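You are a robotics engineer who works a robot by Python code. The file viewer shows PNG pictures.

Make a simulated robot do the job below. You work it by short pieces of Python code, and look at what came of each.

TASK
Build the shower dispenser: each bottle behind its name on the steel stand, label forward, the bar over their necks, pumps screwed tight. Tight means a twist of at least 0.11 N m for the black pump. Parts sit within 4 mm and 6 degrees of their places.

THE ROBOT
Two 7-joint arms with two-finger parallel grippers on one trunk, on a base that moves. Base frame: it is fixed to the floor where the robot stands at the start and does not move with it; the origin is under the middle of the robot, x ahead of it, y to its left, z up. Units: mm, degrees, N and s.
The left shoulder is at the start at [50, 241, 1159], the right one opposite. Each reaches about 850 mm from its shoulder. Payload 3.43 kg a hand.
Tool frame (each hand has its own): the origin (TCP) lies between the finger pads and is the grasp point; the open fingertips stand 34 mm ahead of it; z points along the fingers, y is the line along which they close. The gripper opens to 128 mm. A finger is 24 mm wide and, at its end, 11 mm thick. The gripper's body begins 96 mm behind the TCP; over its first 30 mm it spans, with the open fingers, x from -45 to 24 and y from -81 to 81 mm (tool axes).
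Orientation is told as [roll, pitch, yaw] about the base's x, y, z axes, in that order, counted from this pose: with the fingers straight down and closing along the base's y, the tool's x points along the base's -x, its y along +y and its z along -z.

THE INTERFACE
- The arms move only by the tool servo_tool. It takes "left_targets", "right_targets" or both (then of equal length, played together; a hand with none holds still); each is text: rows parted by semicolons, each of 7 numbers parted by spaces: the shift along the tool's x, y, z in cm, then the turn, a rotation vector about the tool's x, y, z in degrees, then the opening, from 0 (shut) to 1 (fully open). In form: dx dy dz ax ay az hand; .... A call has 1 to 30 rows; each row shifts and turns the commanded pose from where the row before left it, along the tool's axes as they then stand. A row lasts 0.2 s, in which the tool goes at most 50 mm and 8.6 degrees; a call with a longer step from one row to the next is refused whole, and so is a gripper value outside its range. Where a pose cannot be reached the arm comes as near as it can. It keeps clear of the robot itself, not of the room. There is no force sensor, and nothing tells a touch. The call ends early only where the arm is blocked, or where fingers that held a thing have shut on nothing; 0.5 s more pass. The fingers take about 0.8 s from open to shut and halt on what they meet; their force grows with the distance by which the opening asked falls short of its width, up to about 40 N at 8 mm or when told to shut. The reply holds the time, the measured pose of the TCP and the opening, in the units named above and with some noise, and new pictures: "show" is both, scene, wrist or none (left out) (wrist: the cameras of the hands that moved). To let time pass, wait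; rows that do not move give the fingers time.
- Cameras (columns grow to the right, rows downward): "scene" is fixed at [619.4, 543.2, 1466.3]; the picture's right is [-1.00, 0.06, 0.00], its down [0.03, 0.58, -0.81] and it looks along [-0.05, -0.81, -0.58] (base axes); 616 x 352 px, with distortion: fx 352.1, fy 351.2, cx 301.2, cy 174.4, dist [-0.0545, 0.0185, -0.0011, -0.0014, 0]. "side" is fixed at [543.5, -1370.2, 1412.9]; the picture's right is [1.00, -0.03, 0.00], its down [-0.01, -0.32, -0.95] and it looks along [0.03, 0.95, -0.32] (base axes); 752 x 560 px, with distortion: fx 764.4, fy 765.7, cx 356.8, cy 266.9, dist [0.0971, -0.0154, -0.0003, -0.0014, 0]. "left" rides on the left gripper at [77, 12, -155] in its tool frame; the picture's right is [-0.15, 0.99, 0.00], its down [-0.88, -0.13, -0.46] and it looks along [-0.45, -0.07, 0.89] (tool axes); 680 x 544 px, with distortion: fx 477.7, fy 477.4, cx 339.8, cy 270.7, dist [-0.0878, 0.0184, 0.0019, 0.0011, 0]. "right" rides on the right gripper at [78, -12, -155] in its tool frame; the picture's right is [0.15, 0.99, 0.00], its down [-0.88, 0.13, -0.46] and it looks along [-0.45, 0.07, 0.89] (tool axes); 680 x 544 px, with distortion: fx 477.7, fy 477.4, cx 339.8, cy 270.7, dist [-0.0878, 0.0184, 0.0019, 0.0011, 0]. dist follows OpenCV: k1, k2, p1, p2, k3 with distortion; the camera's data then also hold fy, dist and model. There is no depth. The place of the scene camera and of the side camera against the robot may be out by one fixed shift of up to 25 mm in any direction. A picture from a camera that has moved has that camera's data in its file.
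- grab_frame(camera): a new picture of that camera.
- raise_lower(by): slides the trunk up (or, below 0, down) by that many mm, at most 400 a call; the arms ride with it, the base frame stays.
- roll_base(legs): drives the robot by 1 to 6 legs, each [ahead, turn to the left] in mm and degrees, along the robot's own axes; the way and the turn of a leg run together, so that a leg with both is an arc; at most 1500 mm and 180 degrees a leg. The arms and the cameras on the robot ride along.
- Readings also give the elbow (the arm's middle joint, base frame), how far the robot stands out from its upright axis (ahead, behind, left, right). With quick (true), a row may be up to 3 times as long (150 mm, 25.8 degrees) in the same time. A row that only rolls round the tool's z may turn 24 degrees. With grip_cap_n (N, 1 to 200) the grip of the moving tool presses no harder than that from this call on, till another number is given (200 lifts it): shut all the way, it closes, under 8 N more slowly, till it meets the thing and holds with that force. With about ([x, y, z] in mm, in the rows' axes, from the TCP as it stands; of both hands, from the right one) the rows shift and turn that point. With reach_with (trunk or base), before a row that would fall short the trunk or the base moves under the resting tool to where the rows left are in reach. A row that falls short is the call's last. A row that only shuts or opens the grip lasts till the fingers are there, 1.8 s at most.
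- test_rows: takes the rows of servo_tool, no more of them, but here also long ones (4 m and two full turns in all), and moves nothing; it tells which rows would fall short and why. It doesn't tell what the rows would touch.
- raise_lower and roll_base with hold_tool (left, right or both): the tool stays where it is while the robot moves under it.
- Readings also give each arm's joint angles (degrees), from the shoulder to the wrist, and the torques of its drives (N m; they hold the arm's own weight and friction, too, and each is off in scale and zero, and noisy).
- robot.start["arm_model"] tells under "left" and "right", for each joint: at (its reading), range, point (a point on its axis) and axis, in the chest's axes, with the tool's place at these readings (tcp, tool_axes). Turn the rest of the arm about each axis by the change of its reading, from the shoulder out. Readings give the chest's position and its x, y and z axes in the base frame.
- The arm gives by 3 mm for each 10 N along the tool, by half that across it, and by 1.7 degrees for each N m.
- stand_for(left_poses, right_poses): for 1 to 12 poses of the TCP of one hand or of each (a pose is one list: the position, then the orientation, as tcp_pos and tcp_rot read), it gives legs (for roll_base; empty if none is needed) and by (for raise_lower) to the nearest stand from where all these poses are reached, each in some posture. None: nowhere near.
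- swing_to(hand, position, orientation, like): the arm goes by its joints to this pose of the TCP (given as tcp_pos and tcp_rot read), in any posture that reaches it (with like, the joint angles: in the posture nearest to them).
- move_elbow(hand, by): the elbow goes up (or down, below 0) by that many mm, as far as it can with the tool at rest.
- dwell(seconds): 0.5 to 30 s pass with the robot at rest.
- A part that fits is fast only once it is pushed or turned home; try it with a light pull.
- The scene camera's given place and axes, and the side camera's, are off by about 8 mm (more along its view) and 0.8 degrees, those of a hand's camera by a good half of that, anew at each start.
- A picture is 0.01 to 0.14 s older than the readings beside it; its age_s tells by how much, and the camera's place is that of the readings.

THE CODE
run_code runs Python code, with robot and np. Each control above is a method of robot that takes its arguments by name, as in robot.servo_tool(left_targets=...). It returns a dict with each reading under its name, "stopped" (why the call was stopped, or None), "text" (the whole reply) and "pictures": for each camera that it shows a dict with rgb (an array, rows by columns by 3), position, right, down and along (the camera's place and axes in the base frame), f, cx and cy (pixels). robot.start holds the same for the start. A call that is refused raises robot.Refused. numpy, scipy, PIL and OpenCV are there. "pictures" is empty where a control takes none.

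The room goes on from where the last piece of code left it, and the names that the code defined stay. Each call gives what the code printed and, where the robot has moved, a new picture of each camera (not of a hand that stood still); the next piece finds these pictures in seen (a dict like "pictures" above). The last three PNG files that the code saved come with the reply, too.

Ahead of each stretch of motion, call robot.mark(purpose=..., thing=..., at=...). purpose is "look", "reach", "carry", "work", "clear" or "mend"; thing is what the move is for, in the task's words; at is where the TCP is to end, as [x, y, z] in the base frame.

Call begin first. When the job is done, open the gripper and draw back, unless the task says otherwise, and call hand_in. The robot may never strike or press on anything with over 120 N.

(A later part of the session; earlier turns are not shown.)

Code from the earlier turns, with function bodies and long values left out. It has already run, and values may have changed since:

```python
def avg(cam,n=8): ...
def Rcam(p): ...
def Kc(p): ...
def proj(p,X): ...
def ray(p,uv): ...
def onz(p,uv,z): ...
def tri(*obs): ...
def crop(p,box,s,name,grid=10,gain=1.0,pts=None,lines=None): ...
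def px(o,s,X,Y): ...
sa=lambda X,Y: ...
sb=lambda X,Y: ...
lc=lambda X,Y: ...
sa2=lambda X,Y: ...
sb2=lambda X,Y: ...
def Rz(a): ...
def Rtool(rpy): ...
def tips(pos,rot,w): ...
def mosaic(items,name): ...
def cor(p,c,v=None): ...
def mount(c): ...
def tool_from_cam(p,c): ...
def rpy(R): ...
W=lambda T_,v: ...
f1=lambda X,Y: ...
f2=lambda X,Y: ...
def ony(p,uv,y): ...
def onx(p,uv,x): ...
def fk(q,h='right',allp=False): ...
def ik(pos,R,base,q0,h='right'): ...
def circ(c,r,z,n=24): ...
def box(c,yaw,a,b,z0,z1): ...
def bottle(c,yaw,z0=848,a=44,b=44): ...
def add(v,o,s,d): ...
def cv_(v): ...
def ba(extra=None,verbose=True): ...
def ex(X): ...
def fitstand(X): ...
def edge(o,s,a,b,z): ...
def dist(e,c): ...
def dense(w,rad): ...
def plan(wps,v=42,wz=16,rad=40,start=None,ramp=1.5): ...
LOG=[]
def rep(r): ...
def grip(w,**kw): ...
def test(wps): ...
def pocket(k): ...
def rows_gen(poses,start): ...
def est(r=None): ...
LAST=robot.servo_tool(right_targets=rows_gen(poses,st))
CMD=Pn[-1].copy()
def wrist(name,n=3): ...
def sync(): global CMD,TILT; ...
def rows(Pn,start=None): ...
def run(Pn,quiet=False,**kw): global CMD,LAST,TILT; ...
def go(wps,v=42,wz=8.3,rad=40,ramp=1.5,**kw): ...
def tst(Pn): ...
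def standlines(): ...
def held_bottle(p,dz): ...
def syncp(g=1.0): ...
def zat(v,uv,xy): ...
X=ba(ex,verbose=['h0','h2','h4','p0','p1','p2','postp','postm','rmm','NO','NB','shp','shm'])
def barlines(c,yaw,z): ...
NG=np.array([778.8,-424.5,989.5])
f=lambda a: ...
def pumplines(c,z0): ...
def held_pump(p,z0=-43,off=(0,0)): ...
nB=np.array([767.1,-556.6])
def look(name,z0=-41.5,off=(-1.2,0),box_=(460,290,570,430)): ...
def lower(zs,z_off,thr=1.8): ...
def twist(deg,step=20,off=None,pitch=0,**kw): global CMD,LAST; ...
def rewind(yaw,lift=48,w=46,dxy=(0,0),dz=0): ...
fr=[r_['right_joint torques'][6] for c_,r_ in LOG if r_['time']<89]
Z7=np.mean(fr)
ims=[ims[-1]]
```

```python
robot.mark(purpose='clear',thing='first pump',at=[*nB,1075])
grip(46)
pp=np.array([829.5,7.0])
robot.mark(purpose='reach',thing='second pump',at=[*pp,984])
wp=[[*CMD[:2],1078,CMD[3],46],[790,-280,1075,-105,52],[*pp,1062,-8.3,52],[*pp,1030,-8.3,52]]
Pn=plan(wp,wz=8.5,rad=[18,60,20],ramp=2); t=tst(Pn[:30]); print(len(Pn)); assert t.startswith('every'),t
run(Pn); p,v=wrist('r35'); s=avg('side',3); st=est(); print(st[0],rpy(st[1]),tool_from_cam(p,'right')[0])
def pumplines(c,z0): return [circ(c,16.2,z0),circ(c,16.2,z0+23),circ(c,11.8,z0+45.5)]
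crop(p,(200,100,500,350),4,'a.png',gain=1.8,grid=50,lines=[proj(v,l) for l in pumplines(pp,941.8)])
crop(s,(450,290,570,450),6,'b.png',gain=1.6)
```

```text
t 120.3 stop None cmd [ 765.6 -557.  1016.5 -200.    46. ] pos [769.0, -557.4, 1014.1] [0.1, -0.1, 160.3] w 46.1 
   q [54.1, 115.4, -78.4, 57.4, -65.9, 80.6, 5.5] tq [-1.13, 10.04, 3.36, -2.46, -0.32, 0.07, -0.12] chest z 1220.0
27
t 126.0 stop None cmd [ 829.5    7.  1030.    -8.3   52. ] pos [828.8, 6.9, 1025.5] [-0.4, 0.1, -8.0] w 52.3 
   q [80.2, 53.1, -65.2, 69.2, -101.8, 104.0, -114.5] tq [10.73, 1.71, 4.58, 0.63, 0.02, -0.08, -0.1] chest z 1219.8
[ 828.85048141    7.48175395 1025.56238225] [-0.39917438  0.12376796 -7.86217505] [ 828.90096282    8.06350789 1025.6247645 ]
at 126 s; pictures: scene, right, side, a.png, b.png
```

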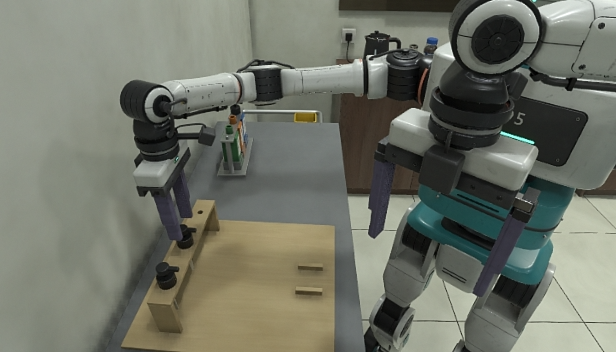

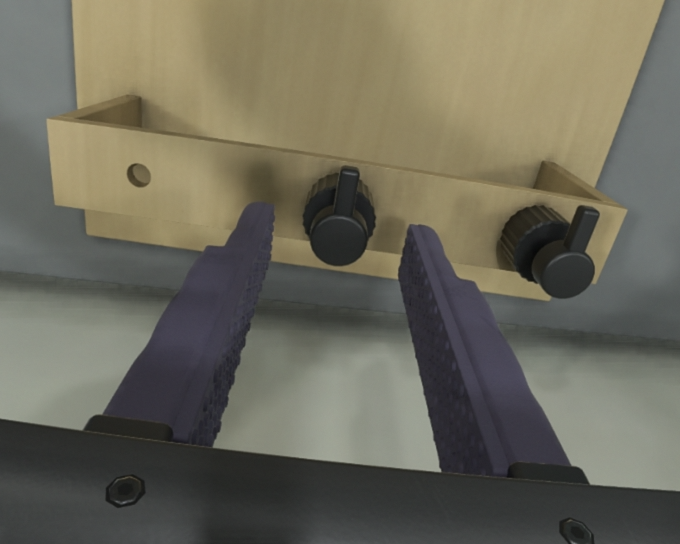

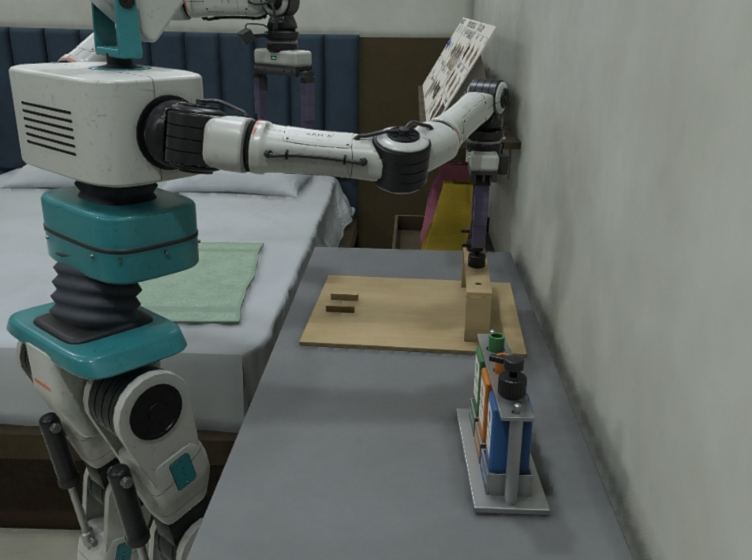

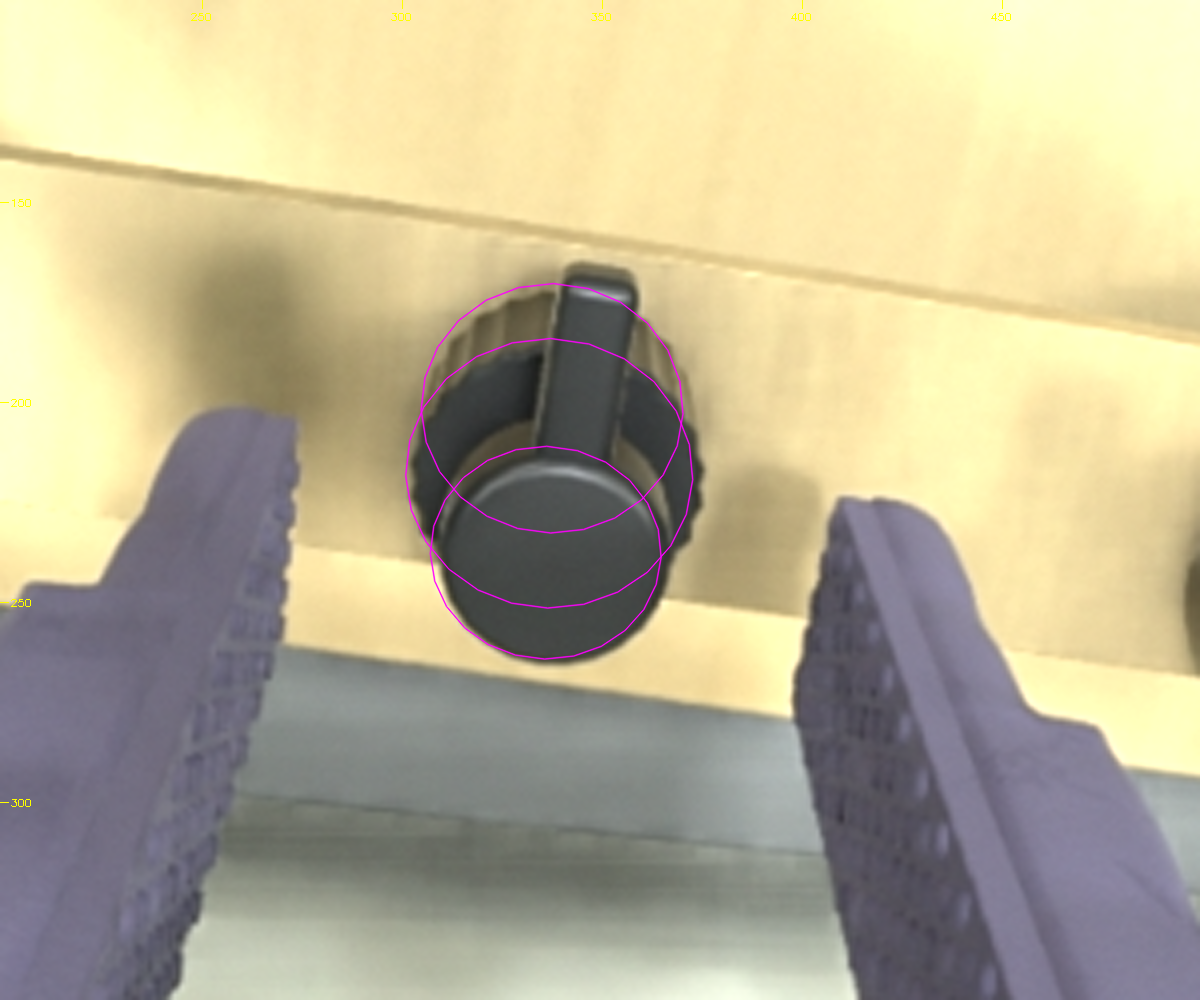

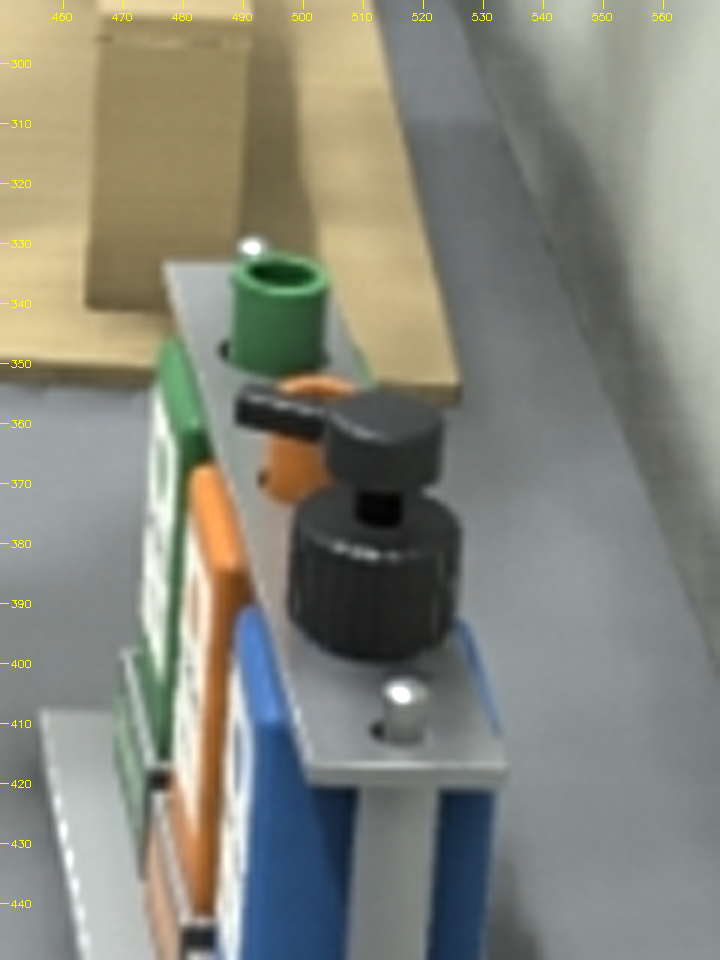

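```python
tc=tool_from_cam(p,'right')[0]; pc=onz(v,px((200,100),4,554,560),987.3); dlt=(pc-tc)[:2]; print(dlt,'p2',onz(v,(568,274.5),987.3))
sync(); pp=CMD[:2]+dlt+[0.7,0]
go([[*pp,985.5,-8.3,44]],v=16)
grip(0,grip_cap_n=13); gz=est(); print('grasp',gz[0],rpy(gz[1]))
nO=np.array([771.6,-491.3])
for y0 in(-10,-6,-2):
    wp=[[*pp,1090,-8.3,0],[760,-290,1088,-10,0],[728,-430,1135,y0,0],[*nO,1136,y0,0],[*nO,1123,y0,0]]
    Pn=plan(wp,v=38,rad=[14,60,30,8],ramp=2.5)
    for y1 in(-360,-370,-380):
        print(y0,y1,len(Pn),tst(np.vstack([Pn,[[*nO,1020,y0,0]],[[*nO,1018,y,0] for y in(-170,-320,-340,-350,y1)]])))
```

```text
[ 1.1444617 -0.1532723] p2 [844.28540636 106.83821614 987.3       ]
t 127.8 stop None cmd [830.7   7.3 985.5  -8.3  44. ] pos [831.7, 7.2, 984.8] [0.1, -0.3, -8.4] w 43.0 
   q [75.8, 54.0, -65.8, 70.1, -102.4, 98.5, -114.0] tq [11.12, 2.38, 4.49, 0.56, -0.01, 0.0, -0.11] chest z 1219.8
t 129.0 stop None cmd [830.7   7.3 985.5  -8.3   0. ] pos [831.9, 7.2, 984.9] [0.1, -0.3, -8.4] w 32.4 
   q [75.8, 54.0, -65.8, 70.1, -102.4, 98.5, -114.0] tq [10.7, 2.15, 4.55, 0.5, -0.03, -0.01, -0.14] chest z 1219.8
grasp [831.54119871   6.85525455 985.76353648] [ 0.14932367 -0.32862652 -8.37681394]
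-10 -360 20 every row is in reach
-10 -370 20 every row is in reach
-10 -380 20 every row is in reach
-6 -360 20 right hand would fall short: row 19, 20 (row 19: joint 7 at its end (1 is at the shoulder); short by 5.0 mm and 0.0 degrees; another posture of the ar
-6 -370 20 right hand would fall short: row 19, 20 (row 19: joint 7 at its end (1 is at the shoulder); short by 5.0 mm and 0.0 degrees; another posture of the ar
-6 -380 20 right hand would fall short: row 19, 20 (row 19: joint 7 at its end (1 is at the shoulder); short by 5.0 mm and 0.0 degrees; another posture of the ar
-2 -360 20 right hand would fall short: row 18, 19, 20, 21 (row 18: joint 7 at its end (1 is at the shoulder); short by 5.0 mm and 0.0 degrees; another posture o
-2 -370 20 right hand would fall short: row 18, 19, 20, 21 (row 18: joint 7 at its end (1 is at the shoulder); short by 5.0 mm and 0.0 degrees; another posture o
-2 -380 20 right hand would fall short: row 18, 19, 20, 21 (row 18: joint 7 at its end (1 is at the shoulder); short by 5.0 mm and 0.0 degrees; another posture o
at 129 s; pictures: scene, right, side
```

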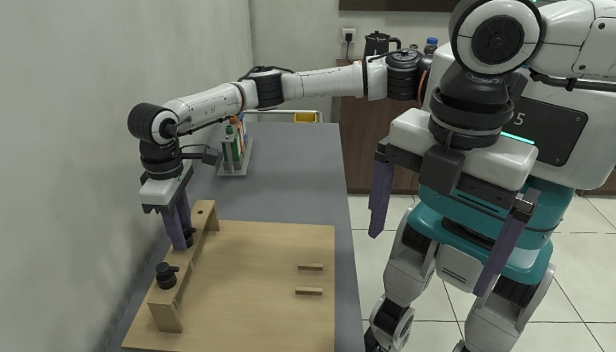

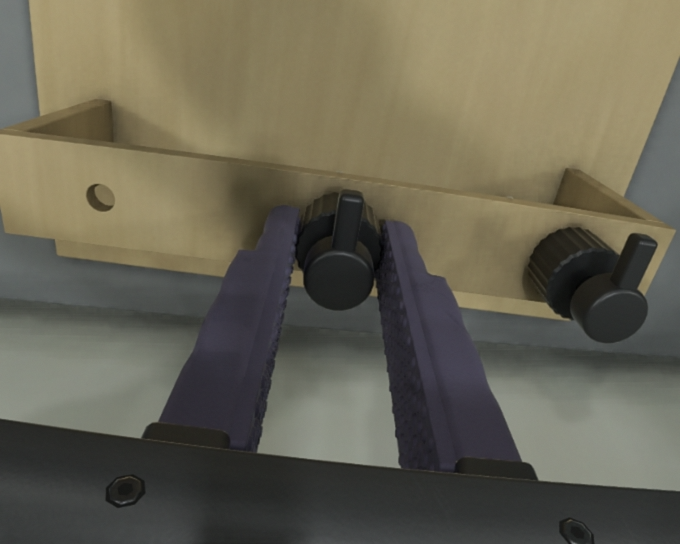

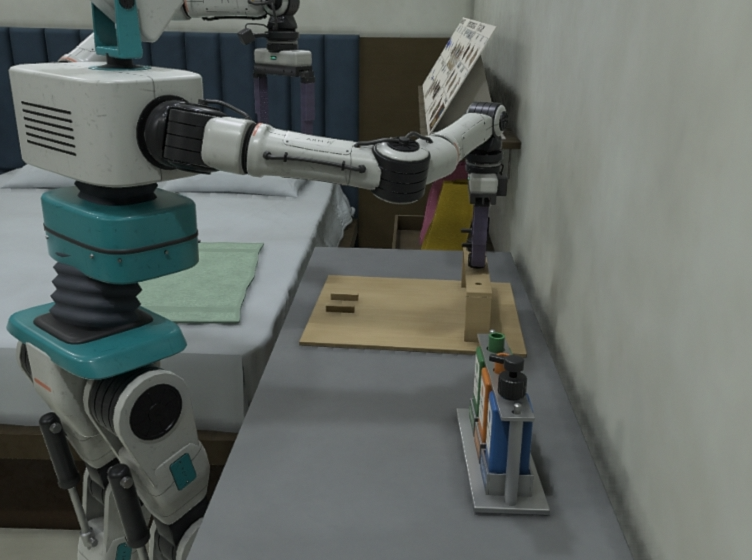

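```python
def carry_pump(pp,n_,y0,mid):
    wp=[[*pp,1092,-8.3,0]]+mid+[[*n_,1137,y0,0],[*n_,1123,y0,0]]
    Pn=plan(wp,v=38,rad=[14,60,30,8],ramp=2.5)
    i=np.argmax(Pn[:,2]>=1072); a,b_=Pn[i-1],Pn[i]; dev=np.linalg.norm((a+(b_-a)*(1070-a[2])/(b_[2]-a[2]))[:2]-pp)
    if dev>1: Pn=np.vstack([Pn[:i],[[*pp,1074,-8.3,0]],Pn[i:]])
    t=tst(np.vstack([Pn,[[*n_,1018,y,0] for y in(y0,-180,-360)]])); assert t.startswith('every'),t
    run(Pn)
def look_hi(name,z0,off):
    p,v=wrist(name); s=avg('side',4); st=est(); print(st[0],rpy(st[1]),tool_from_cam(p,'right')[0])
    L=held_pump(p,z0,off)+[circ(n_,7.8,989.5) for n_ in(NG,X['NO'])]
    mosaic([(p,(220,90,460,340),4,dict(gain=1.5,grid=50,lines=[proj(v,l) for l in L])),(s,(460,230,570,400),6,dict(gain=1.5,lines=[proj(cv_('side'),l) for l in L]))],'a.png')
    return p,v,s
X['NO'][:2]=nO; NG[:2]=[776.6,-425.3]
robot.mark(purpose='carry',thing='second pump',at=[*nO,1022])
carry_pump(pp,nO,-14,[[760,-290,1088,-10,0],[728,-430,1135,-14,0]])
p,v,s=look_hi('r36',-43.3,(1.7,0))
```

```text
t 133.6 stop None cmd [ 771.6 -491.3 1123.   -14.     0. ] pos [768.4, -492.2, 1120.7] [0.1, -0.2, -14.4] w 32.4 
   q [57.5, 117.0, -54.9, 66.7, -79.0, 100.4, -166.1] tq [-0.63, 7.66, 4.6, -0.9, -0.08, -0.06, -0.09] chest z 1220.4
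[ 768.41538949 -492.06797548 1121.00174458] [  0.05420457  -0.1375841  -14.38995348] [ 768.43077899 -491.93595097 1121.30348915]
at 134 s; pictures: scene, right, side, a.png
```

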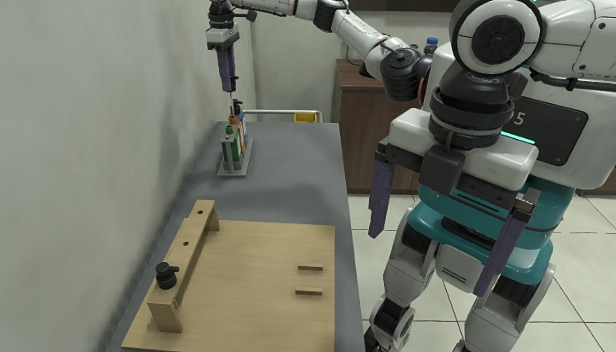

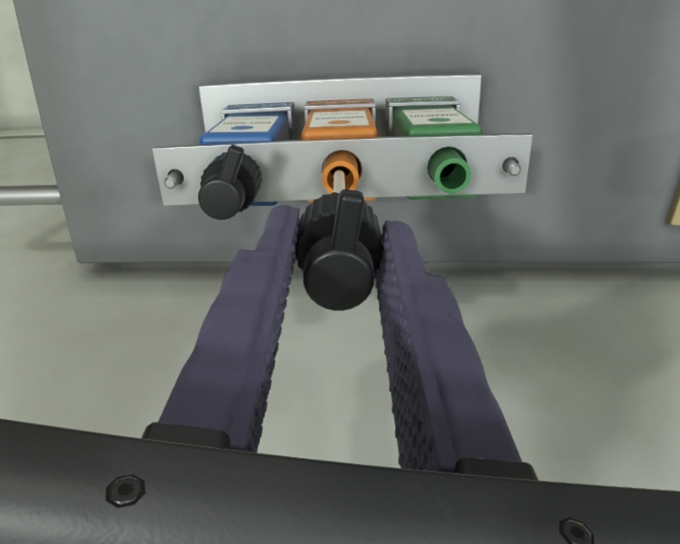

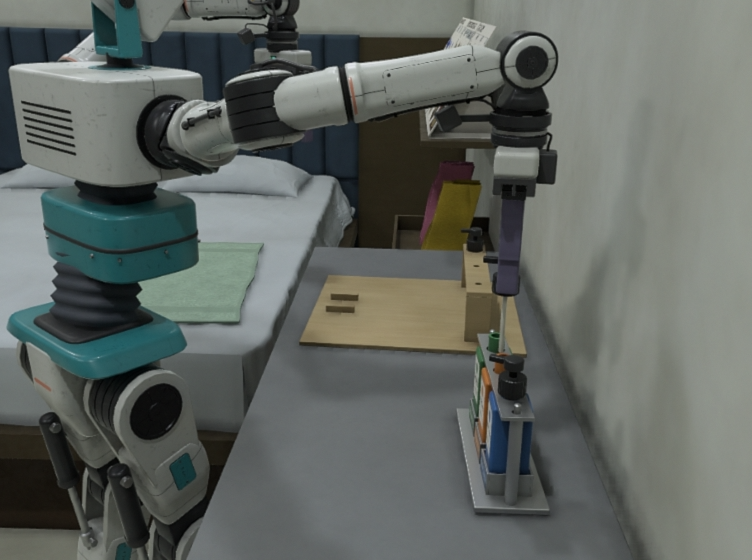

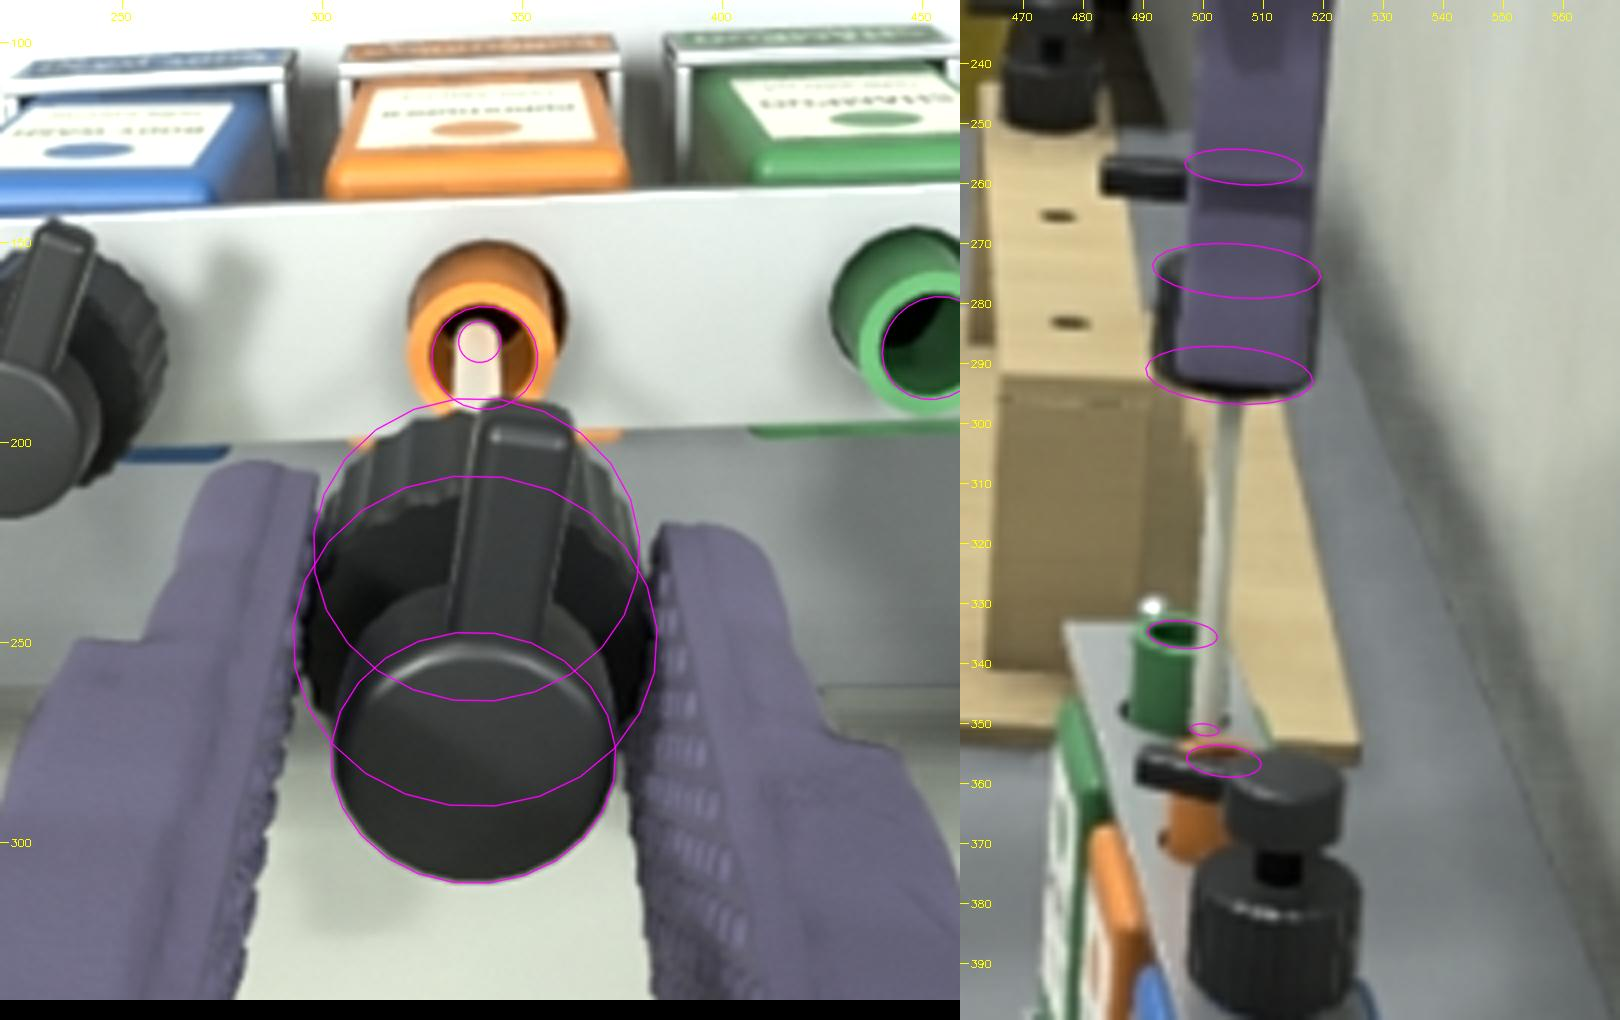

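```python
tgt=CMD[:2]+[5.4,0.1]
Pn=plan([[*tgt,1117,-14,0],[*tgt,1038,-9,0]],v=22,rad=3,ramp=2); t=tst(np.vstack([Pn,[[*tgt,1020,-8,0]]])); assert t.startswith('every'),t
run(Pn)
p,v,s=look('r37',z0=-43.3,off=(1.7,0),box_=(460,270,570,410))
```

```text
t 135.2 stop None cmd [ 777.  -491.2 1038.    -9.     0. ] pos [776.1, -491.8, 1033.9] [0.2, -0.2, -9.2] w 32.4 
   q [62.3, 116.2, -72.3, 70.8, -76.3, 86.7, -170.4] tq [0.04, 6.81, 4.45, -1.05, -0.02, -0.04, -0.11] chest z 1220.4
[ 775.7 -491.9 1034. ] [ 0.11 -0.22 -9.25] cam [ 775.3 -491.9 1034.1]
at 135 s; pictures: scene, right, side, a.png
```

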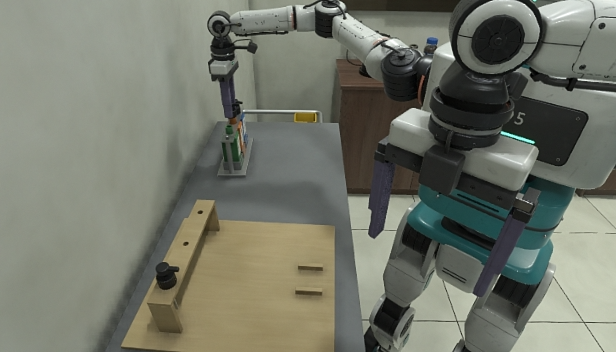

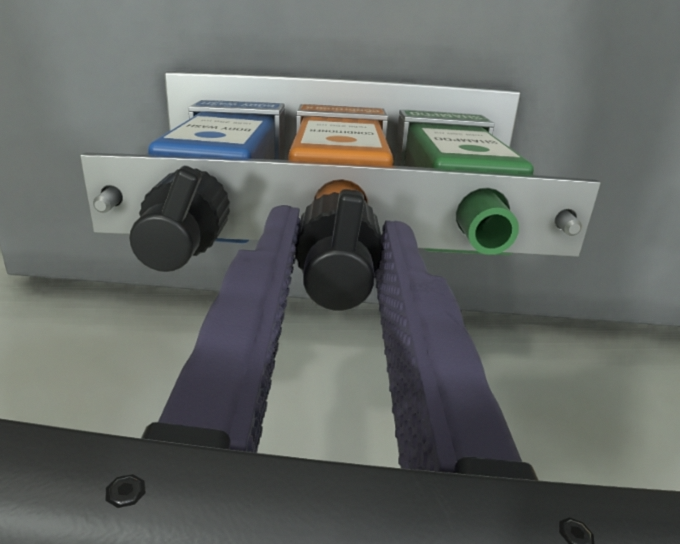

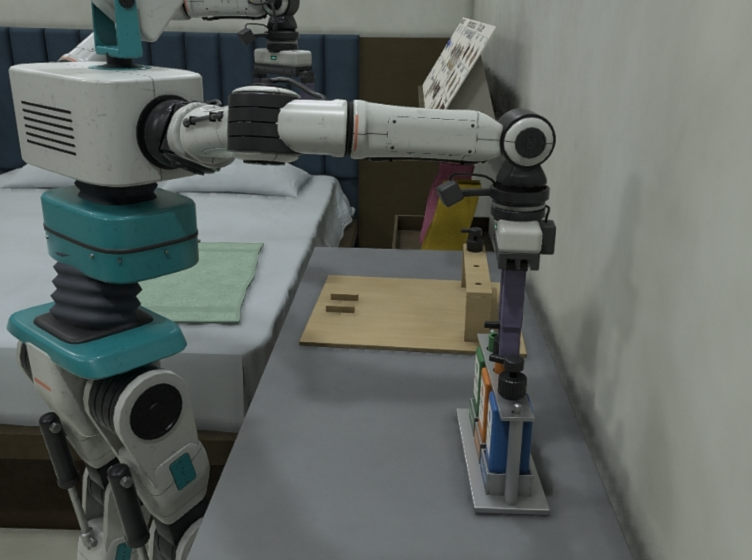

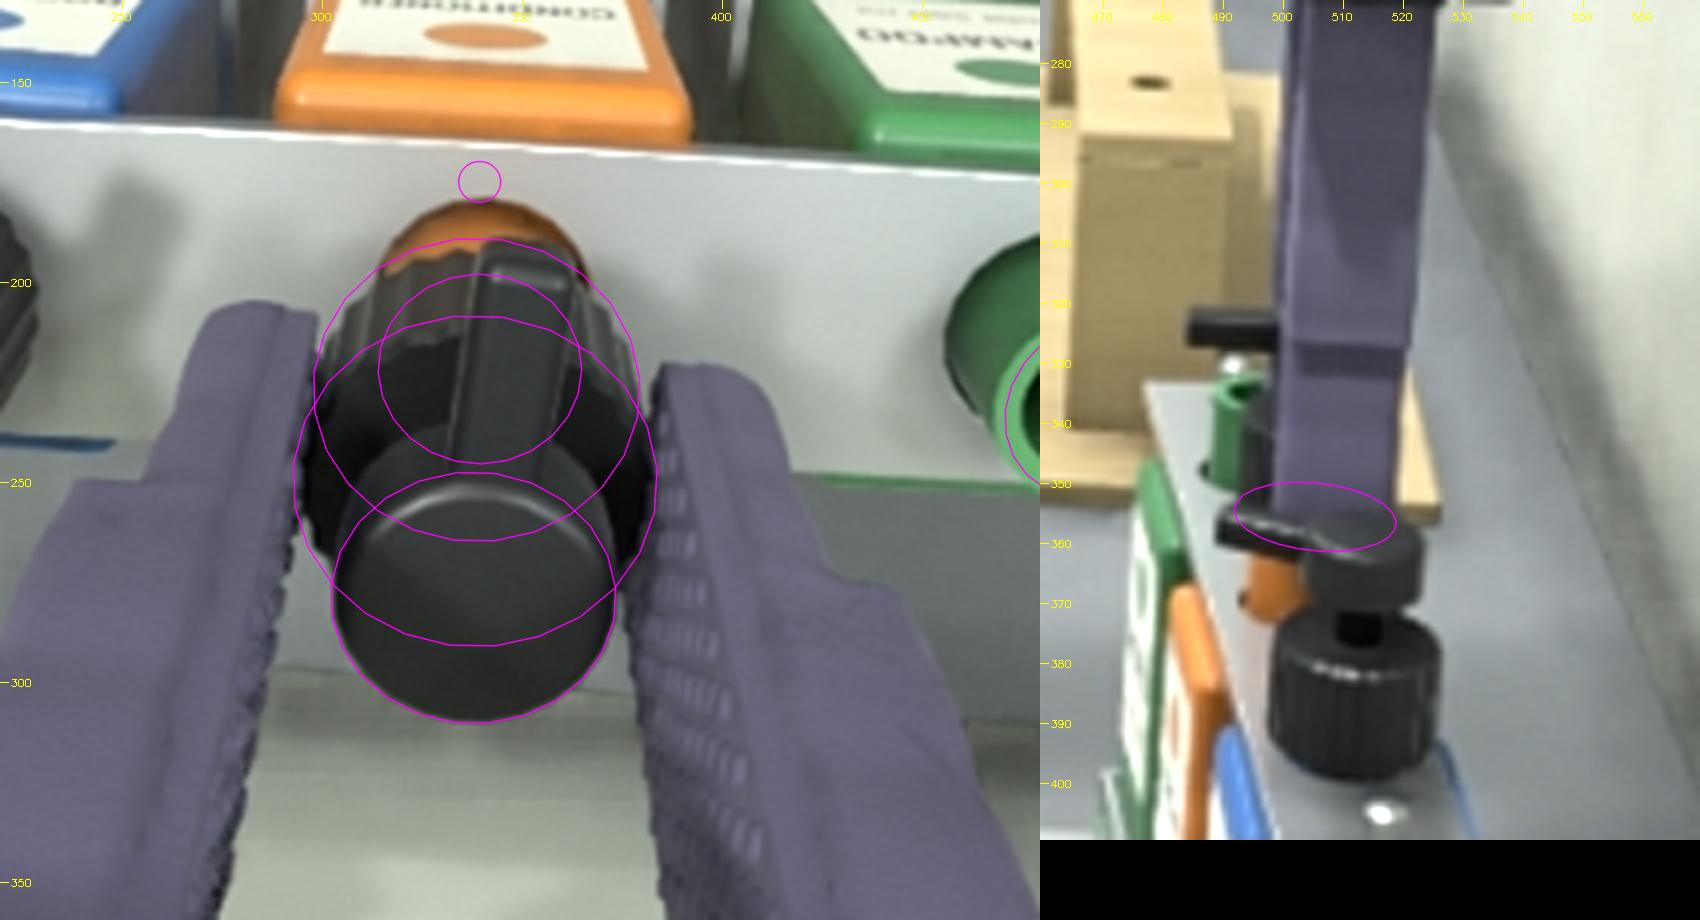

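```python
tgt=CMD[:2]+[-2.5,0.2]
run([[*tgt,1038,-9,0],[*tgt,1035,-9,0],[*tgt,1031,-9,0],[*tgt,1027,-9,0],[*tgt,1023,-9,0]],grip_cap_n=9)
p,v,s=look('r38',z0=-43.3,off=(1.7,0),box_=(460,270,570,410))
```

```text
t 136.5 stop None cmd [ 774.5 -491.  1023.    -9.     0. ] pos [771.9, -490.8, 1021.7] [0.2, -0.3, -9.3] w 32.4 
   q [62.9, 116.7, -75.1, 72.3, -75.7, 84.2, -170.0] tq [-0.31, 6.26, 4.26, -1.41, -0.03, 0.22, -0.16] chest z 1220.4
[ 772.  -490.7 1022.3] [ 0.14 -0.33 -9.33] cam [ 772.1 -490.5 1022.8]
at 136 s; pictures: scene, right, side, a.png
```

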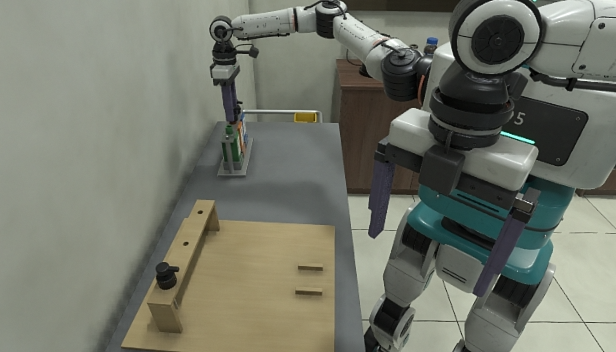

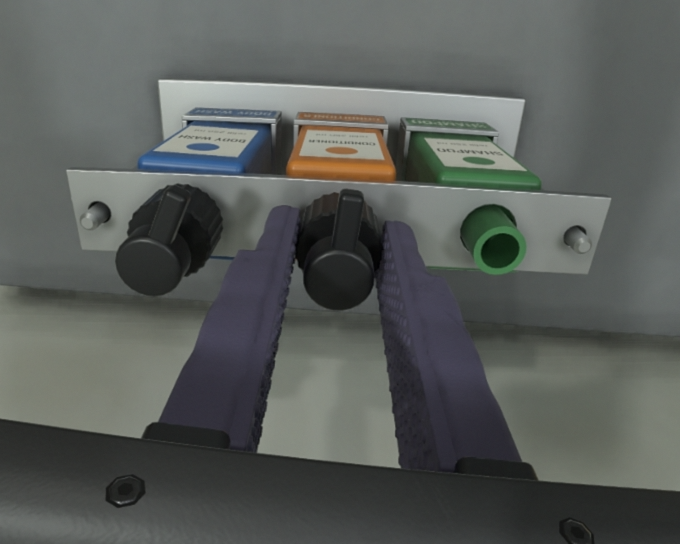

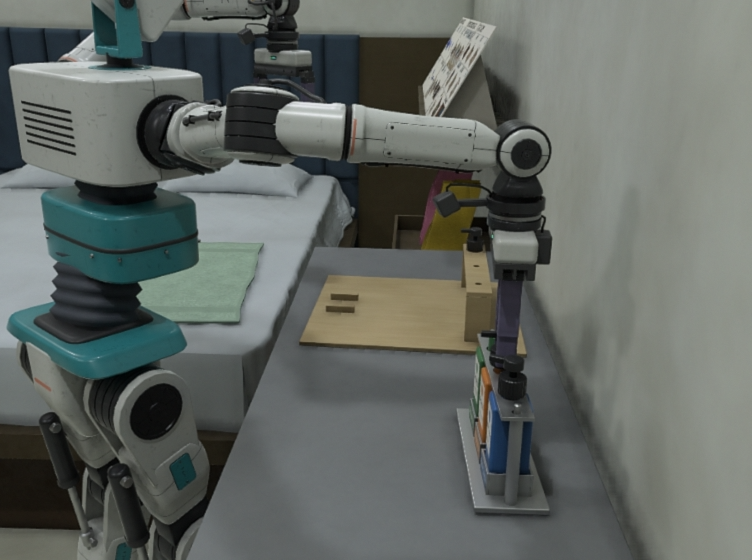

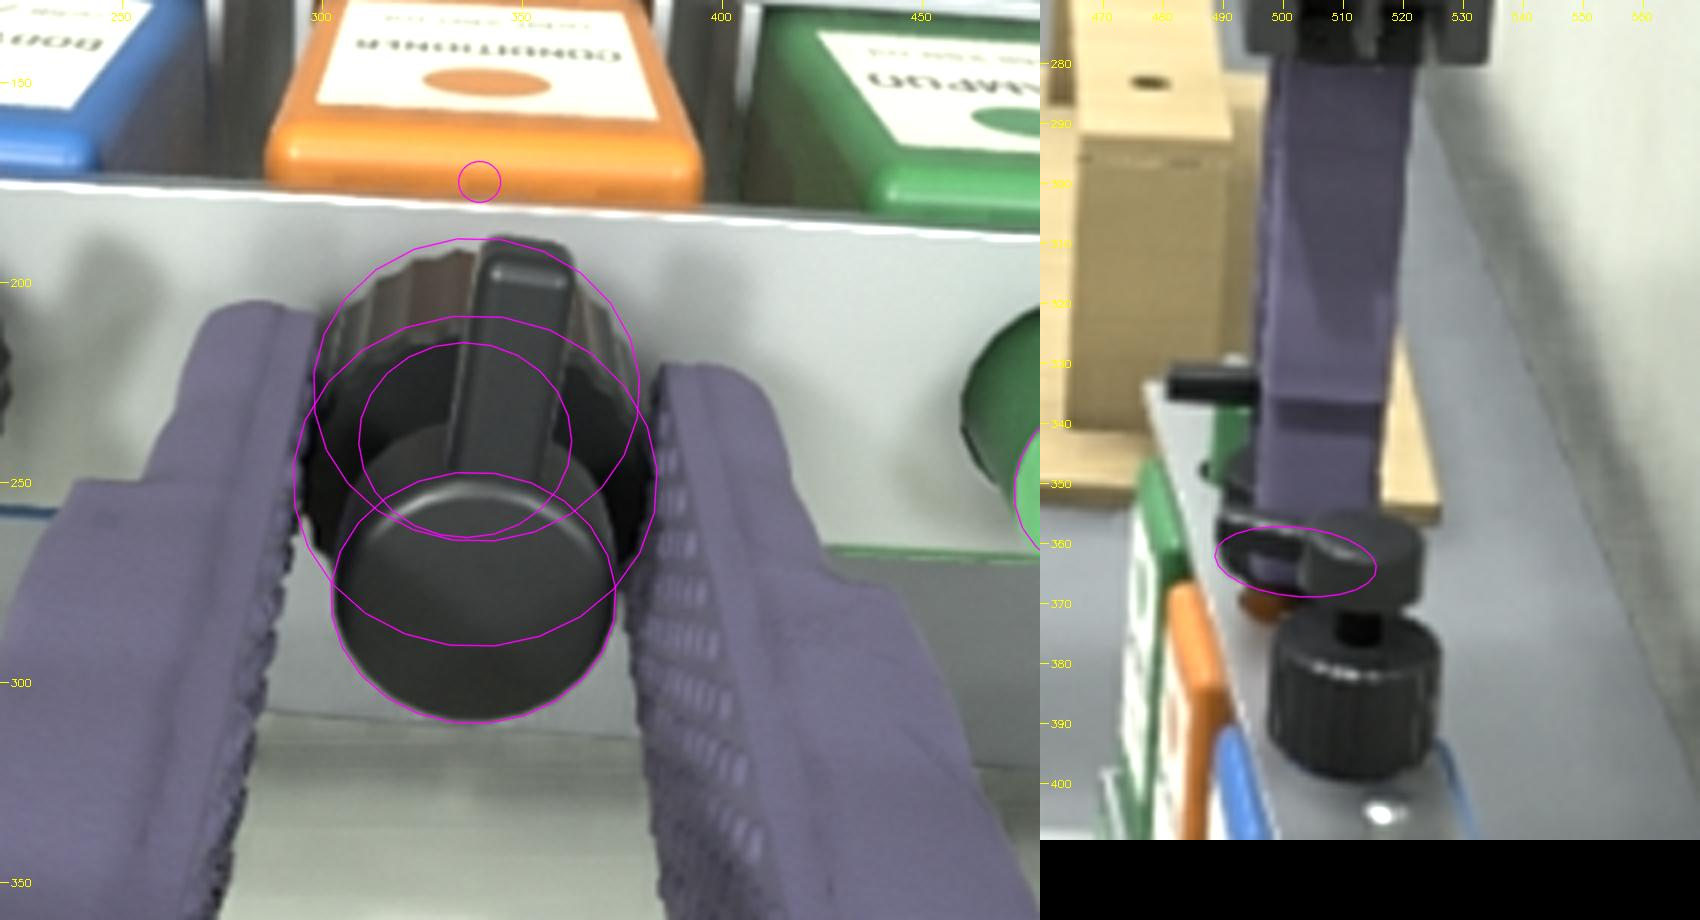

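```python
def screw(steps,off=None,pitch=3.4,press=0,**kw):
    global CMD,LAST
    deg=sum(steps); dz=[pitch*a/360 for a in steps]; dz[0]+=press
    txt='; '.join('0 0 %.4f 0 0 %.4f 0'%(d/10,a) for d,a in zip(dz,steps))
    t=robot.test_rows(right_targets=txt)['text']; assert t.startswith('every'),t
    if off is not None: kw['about']=[float(off[0]),float(off[1]),0.]
    r=LAST=robot.servo_tool(right_targets=txt,**kw)
    if off is not None:
        o=np.r_[off,0]; CMD[:3]+=Rtool([0,0,CMD[3]])@o-Rtool([0,0,CMD[3]-deg])@o
    CMD[3]-=deg; CMD[2]-=sum(dz); LOG.append((CMD.copy(),{k:v for k,v in r.items() if k!='pictures'}))
    rep(r); st=est(); tq=r['right_joint torques'][6]-Z7; print('   est',st[0].round(1),'yaw lag',round((rpy(st[1])[2]-CMD[3]+180)%360-180,2),'TORQUE',round(tq,2))
    if r['stopped']: print(r['text']); raise RuntimeError('stopped')
    ims.append(robot.grab_frame(camera='right')['pictures']['right'])
    return tq
robot.mark(purpose='work',thing='second pump',at=[*nO,1015])
ims=[]
screw([0,10]+[20]*14+[16,14,12,10,8,6,6,5],off=(1.7,0),press=1.8,pitch=3.0)
p,v,s=look('r39',z0=-43.3,off=(1.7,0),box_=(460,270,570,410))
print([l for l in LAST['text'].split('\n') if 'allow' in l])
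```

```text
t 141.6 stop None cmd [ 774.5 -491.2 1018.1 -376.     0. ] pos [773.1, -491.4, 1018.0] [0.3, -0.4, -16.1] w 32.4 
   q [2.2, 127.1, -71.0, 72.1, -19.8, 58.3, 172.8] tq [1.33, 12.04, 1.15, -2.77, 0.03, -0.07, -0.06] chest z 1220.8
   est [ 772.7 -491.7 1018.5] yaw lag -0.04 TORQUE 0.05
[ 772.7 -491.7 1018.5] [  0.28  -0.45 -16.04] cam [ 772.2 -492.  1018.9]
["right joints allow a turn about the tool's z of: [40.0, -360.0]"]
at 142 s; pictures: scene, right, side, a.png
```

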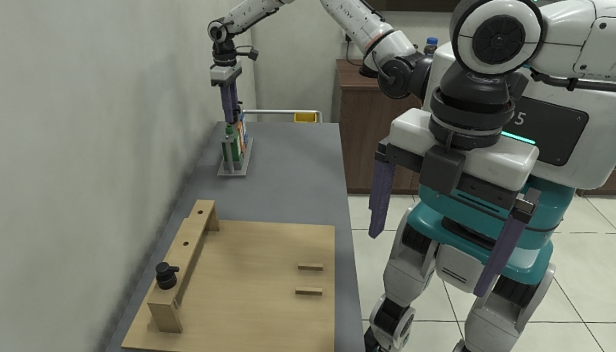

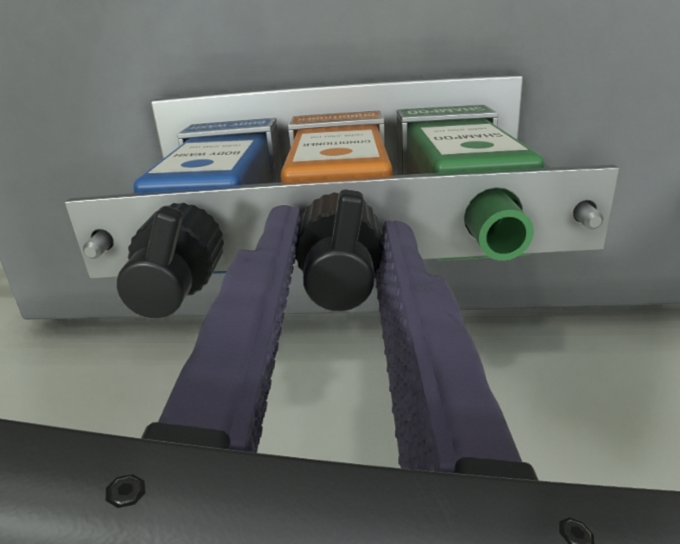

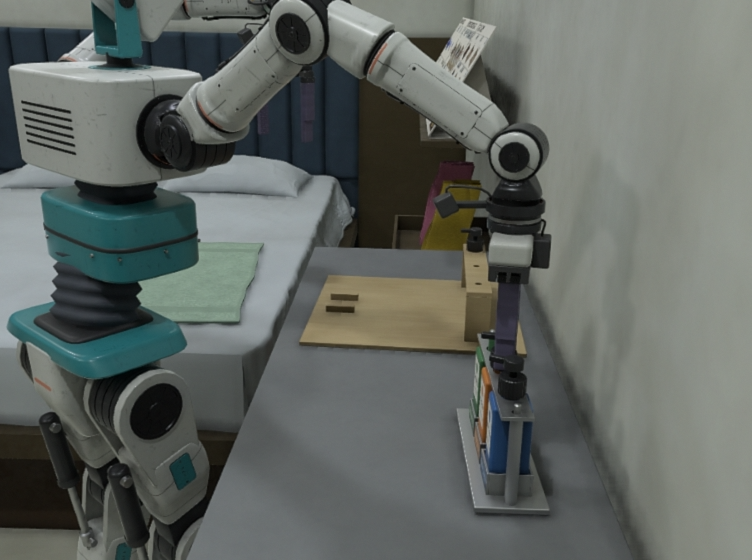

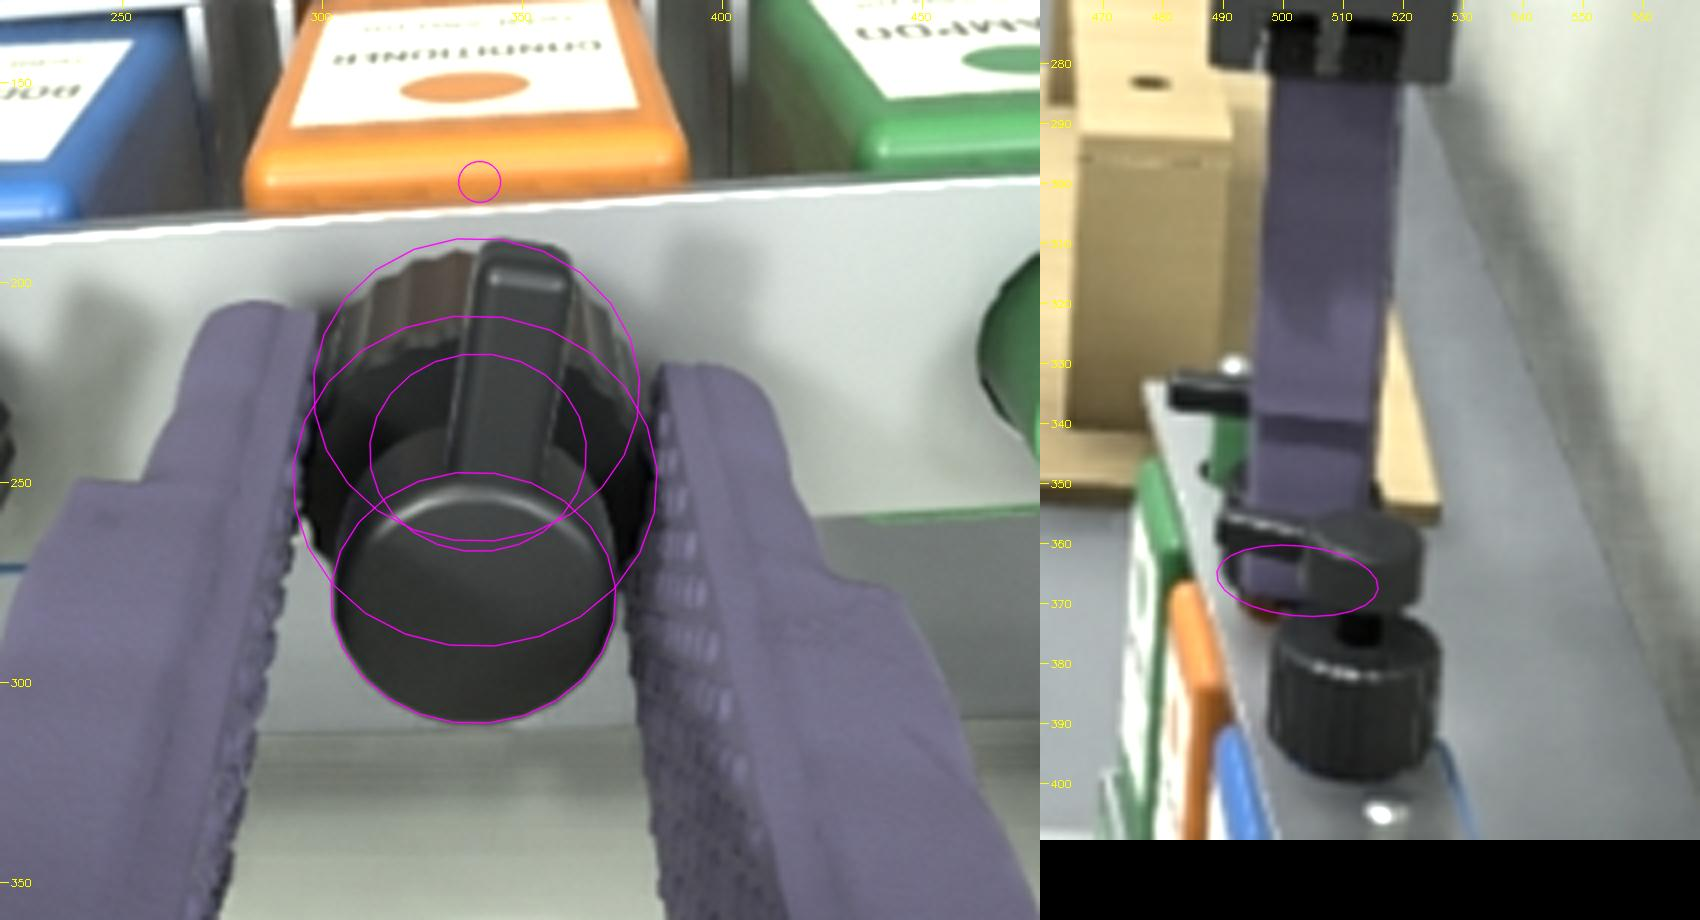

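```python
def rewind(yaw,lift=52,w=46,dxy=(0,0),dz=0):
    grip(w,quiet=True)
    c=CMD.copy(); Pn=[]
    for f,a in((.25,0),(.7,3),(1,8)): Pn.append(c+[0,0,lift*f,a,0])
    tail=[16,12,9,7,5]; D=yaw-3-Pn[-1][3]-sum(tail); n=int(np.ceil(D/23))
    for a in [D/n]*n+tail: Pn.append(Pn[-1]+[0,0,0,a,0])
    e=Pn[-1].copy()
    for f,a in((.2,2),(.55,3),(.85,3),(1,3)): Pn.append(e+[dxy[0],dxy[1],(dz-lift)*f,a,0])
    Pn=np.array(Pn); t=tst(Pn); assert t.startswith('every'),t
    run(Pn)
rewind(-9,dxy=(-1.3,0.3),dz=2)
p,v,s=look('r40',z0=-43.3,off=(0,0),box_=(460,270,570,410))
```

```text
t 147.7 stop None cmd [ 773.2 -490.9 1020.1   -9.    46. ] pos [771.3, -492.1, 1018.0] [0.1, -0.1, -9.3] w 45.4 
   q [56.6, 117.6, -74.4, 72.3, -71.1, 80.9, -171.0] tq [0.0, 7.89, 4.19, -1.49, -0.06, -0.08, -0.09] chest z 1221.5
[ 770.8 -491.7 1018.9] [ 0.14 -0.05 -9.32] cam [ 770.2 -491.4 1019.7]
at 148 s; pictures: scene, right, side, a.png
```

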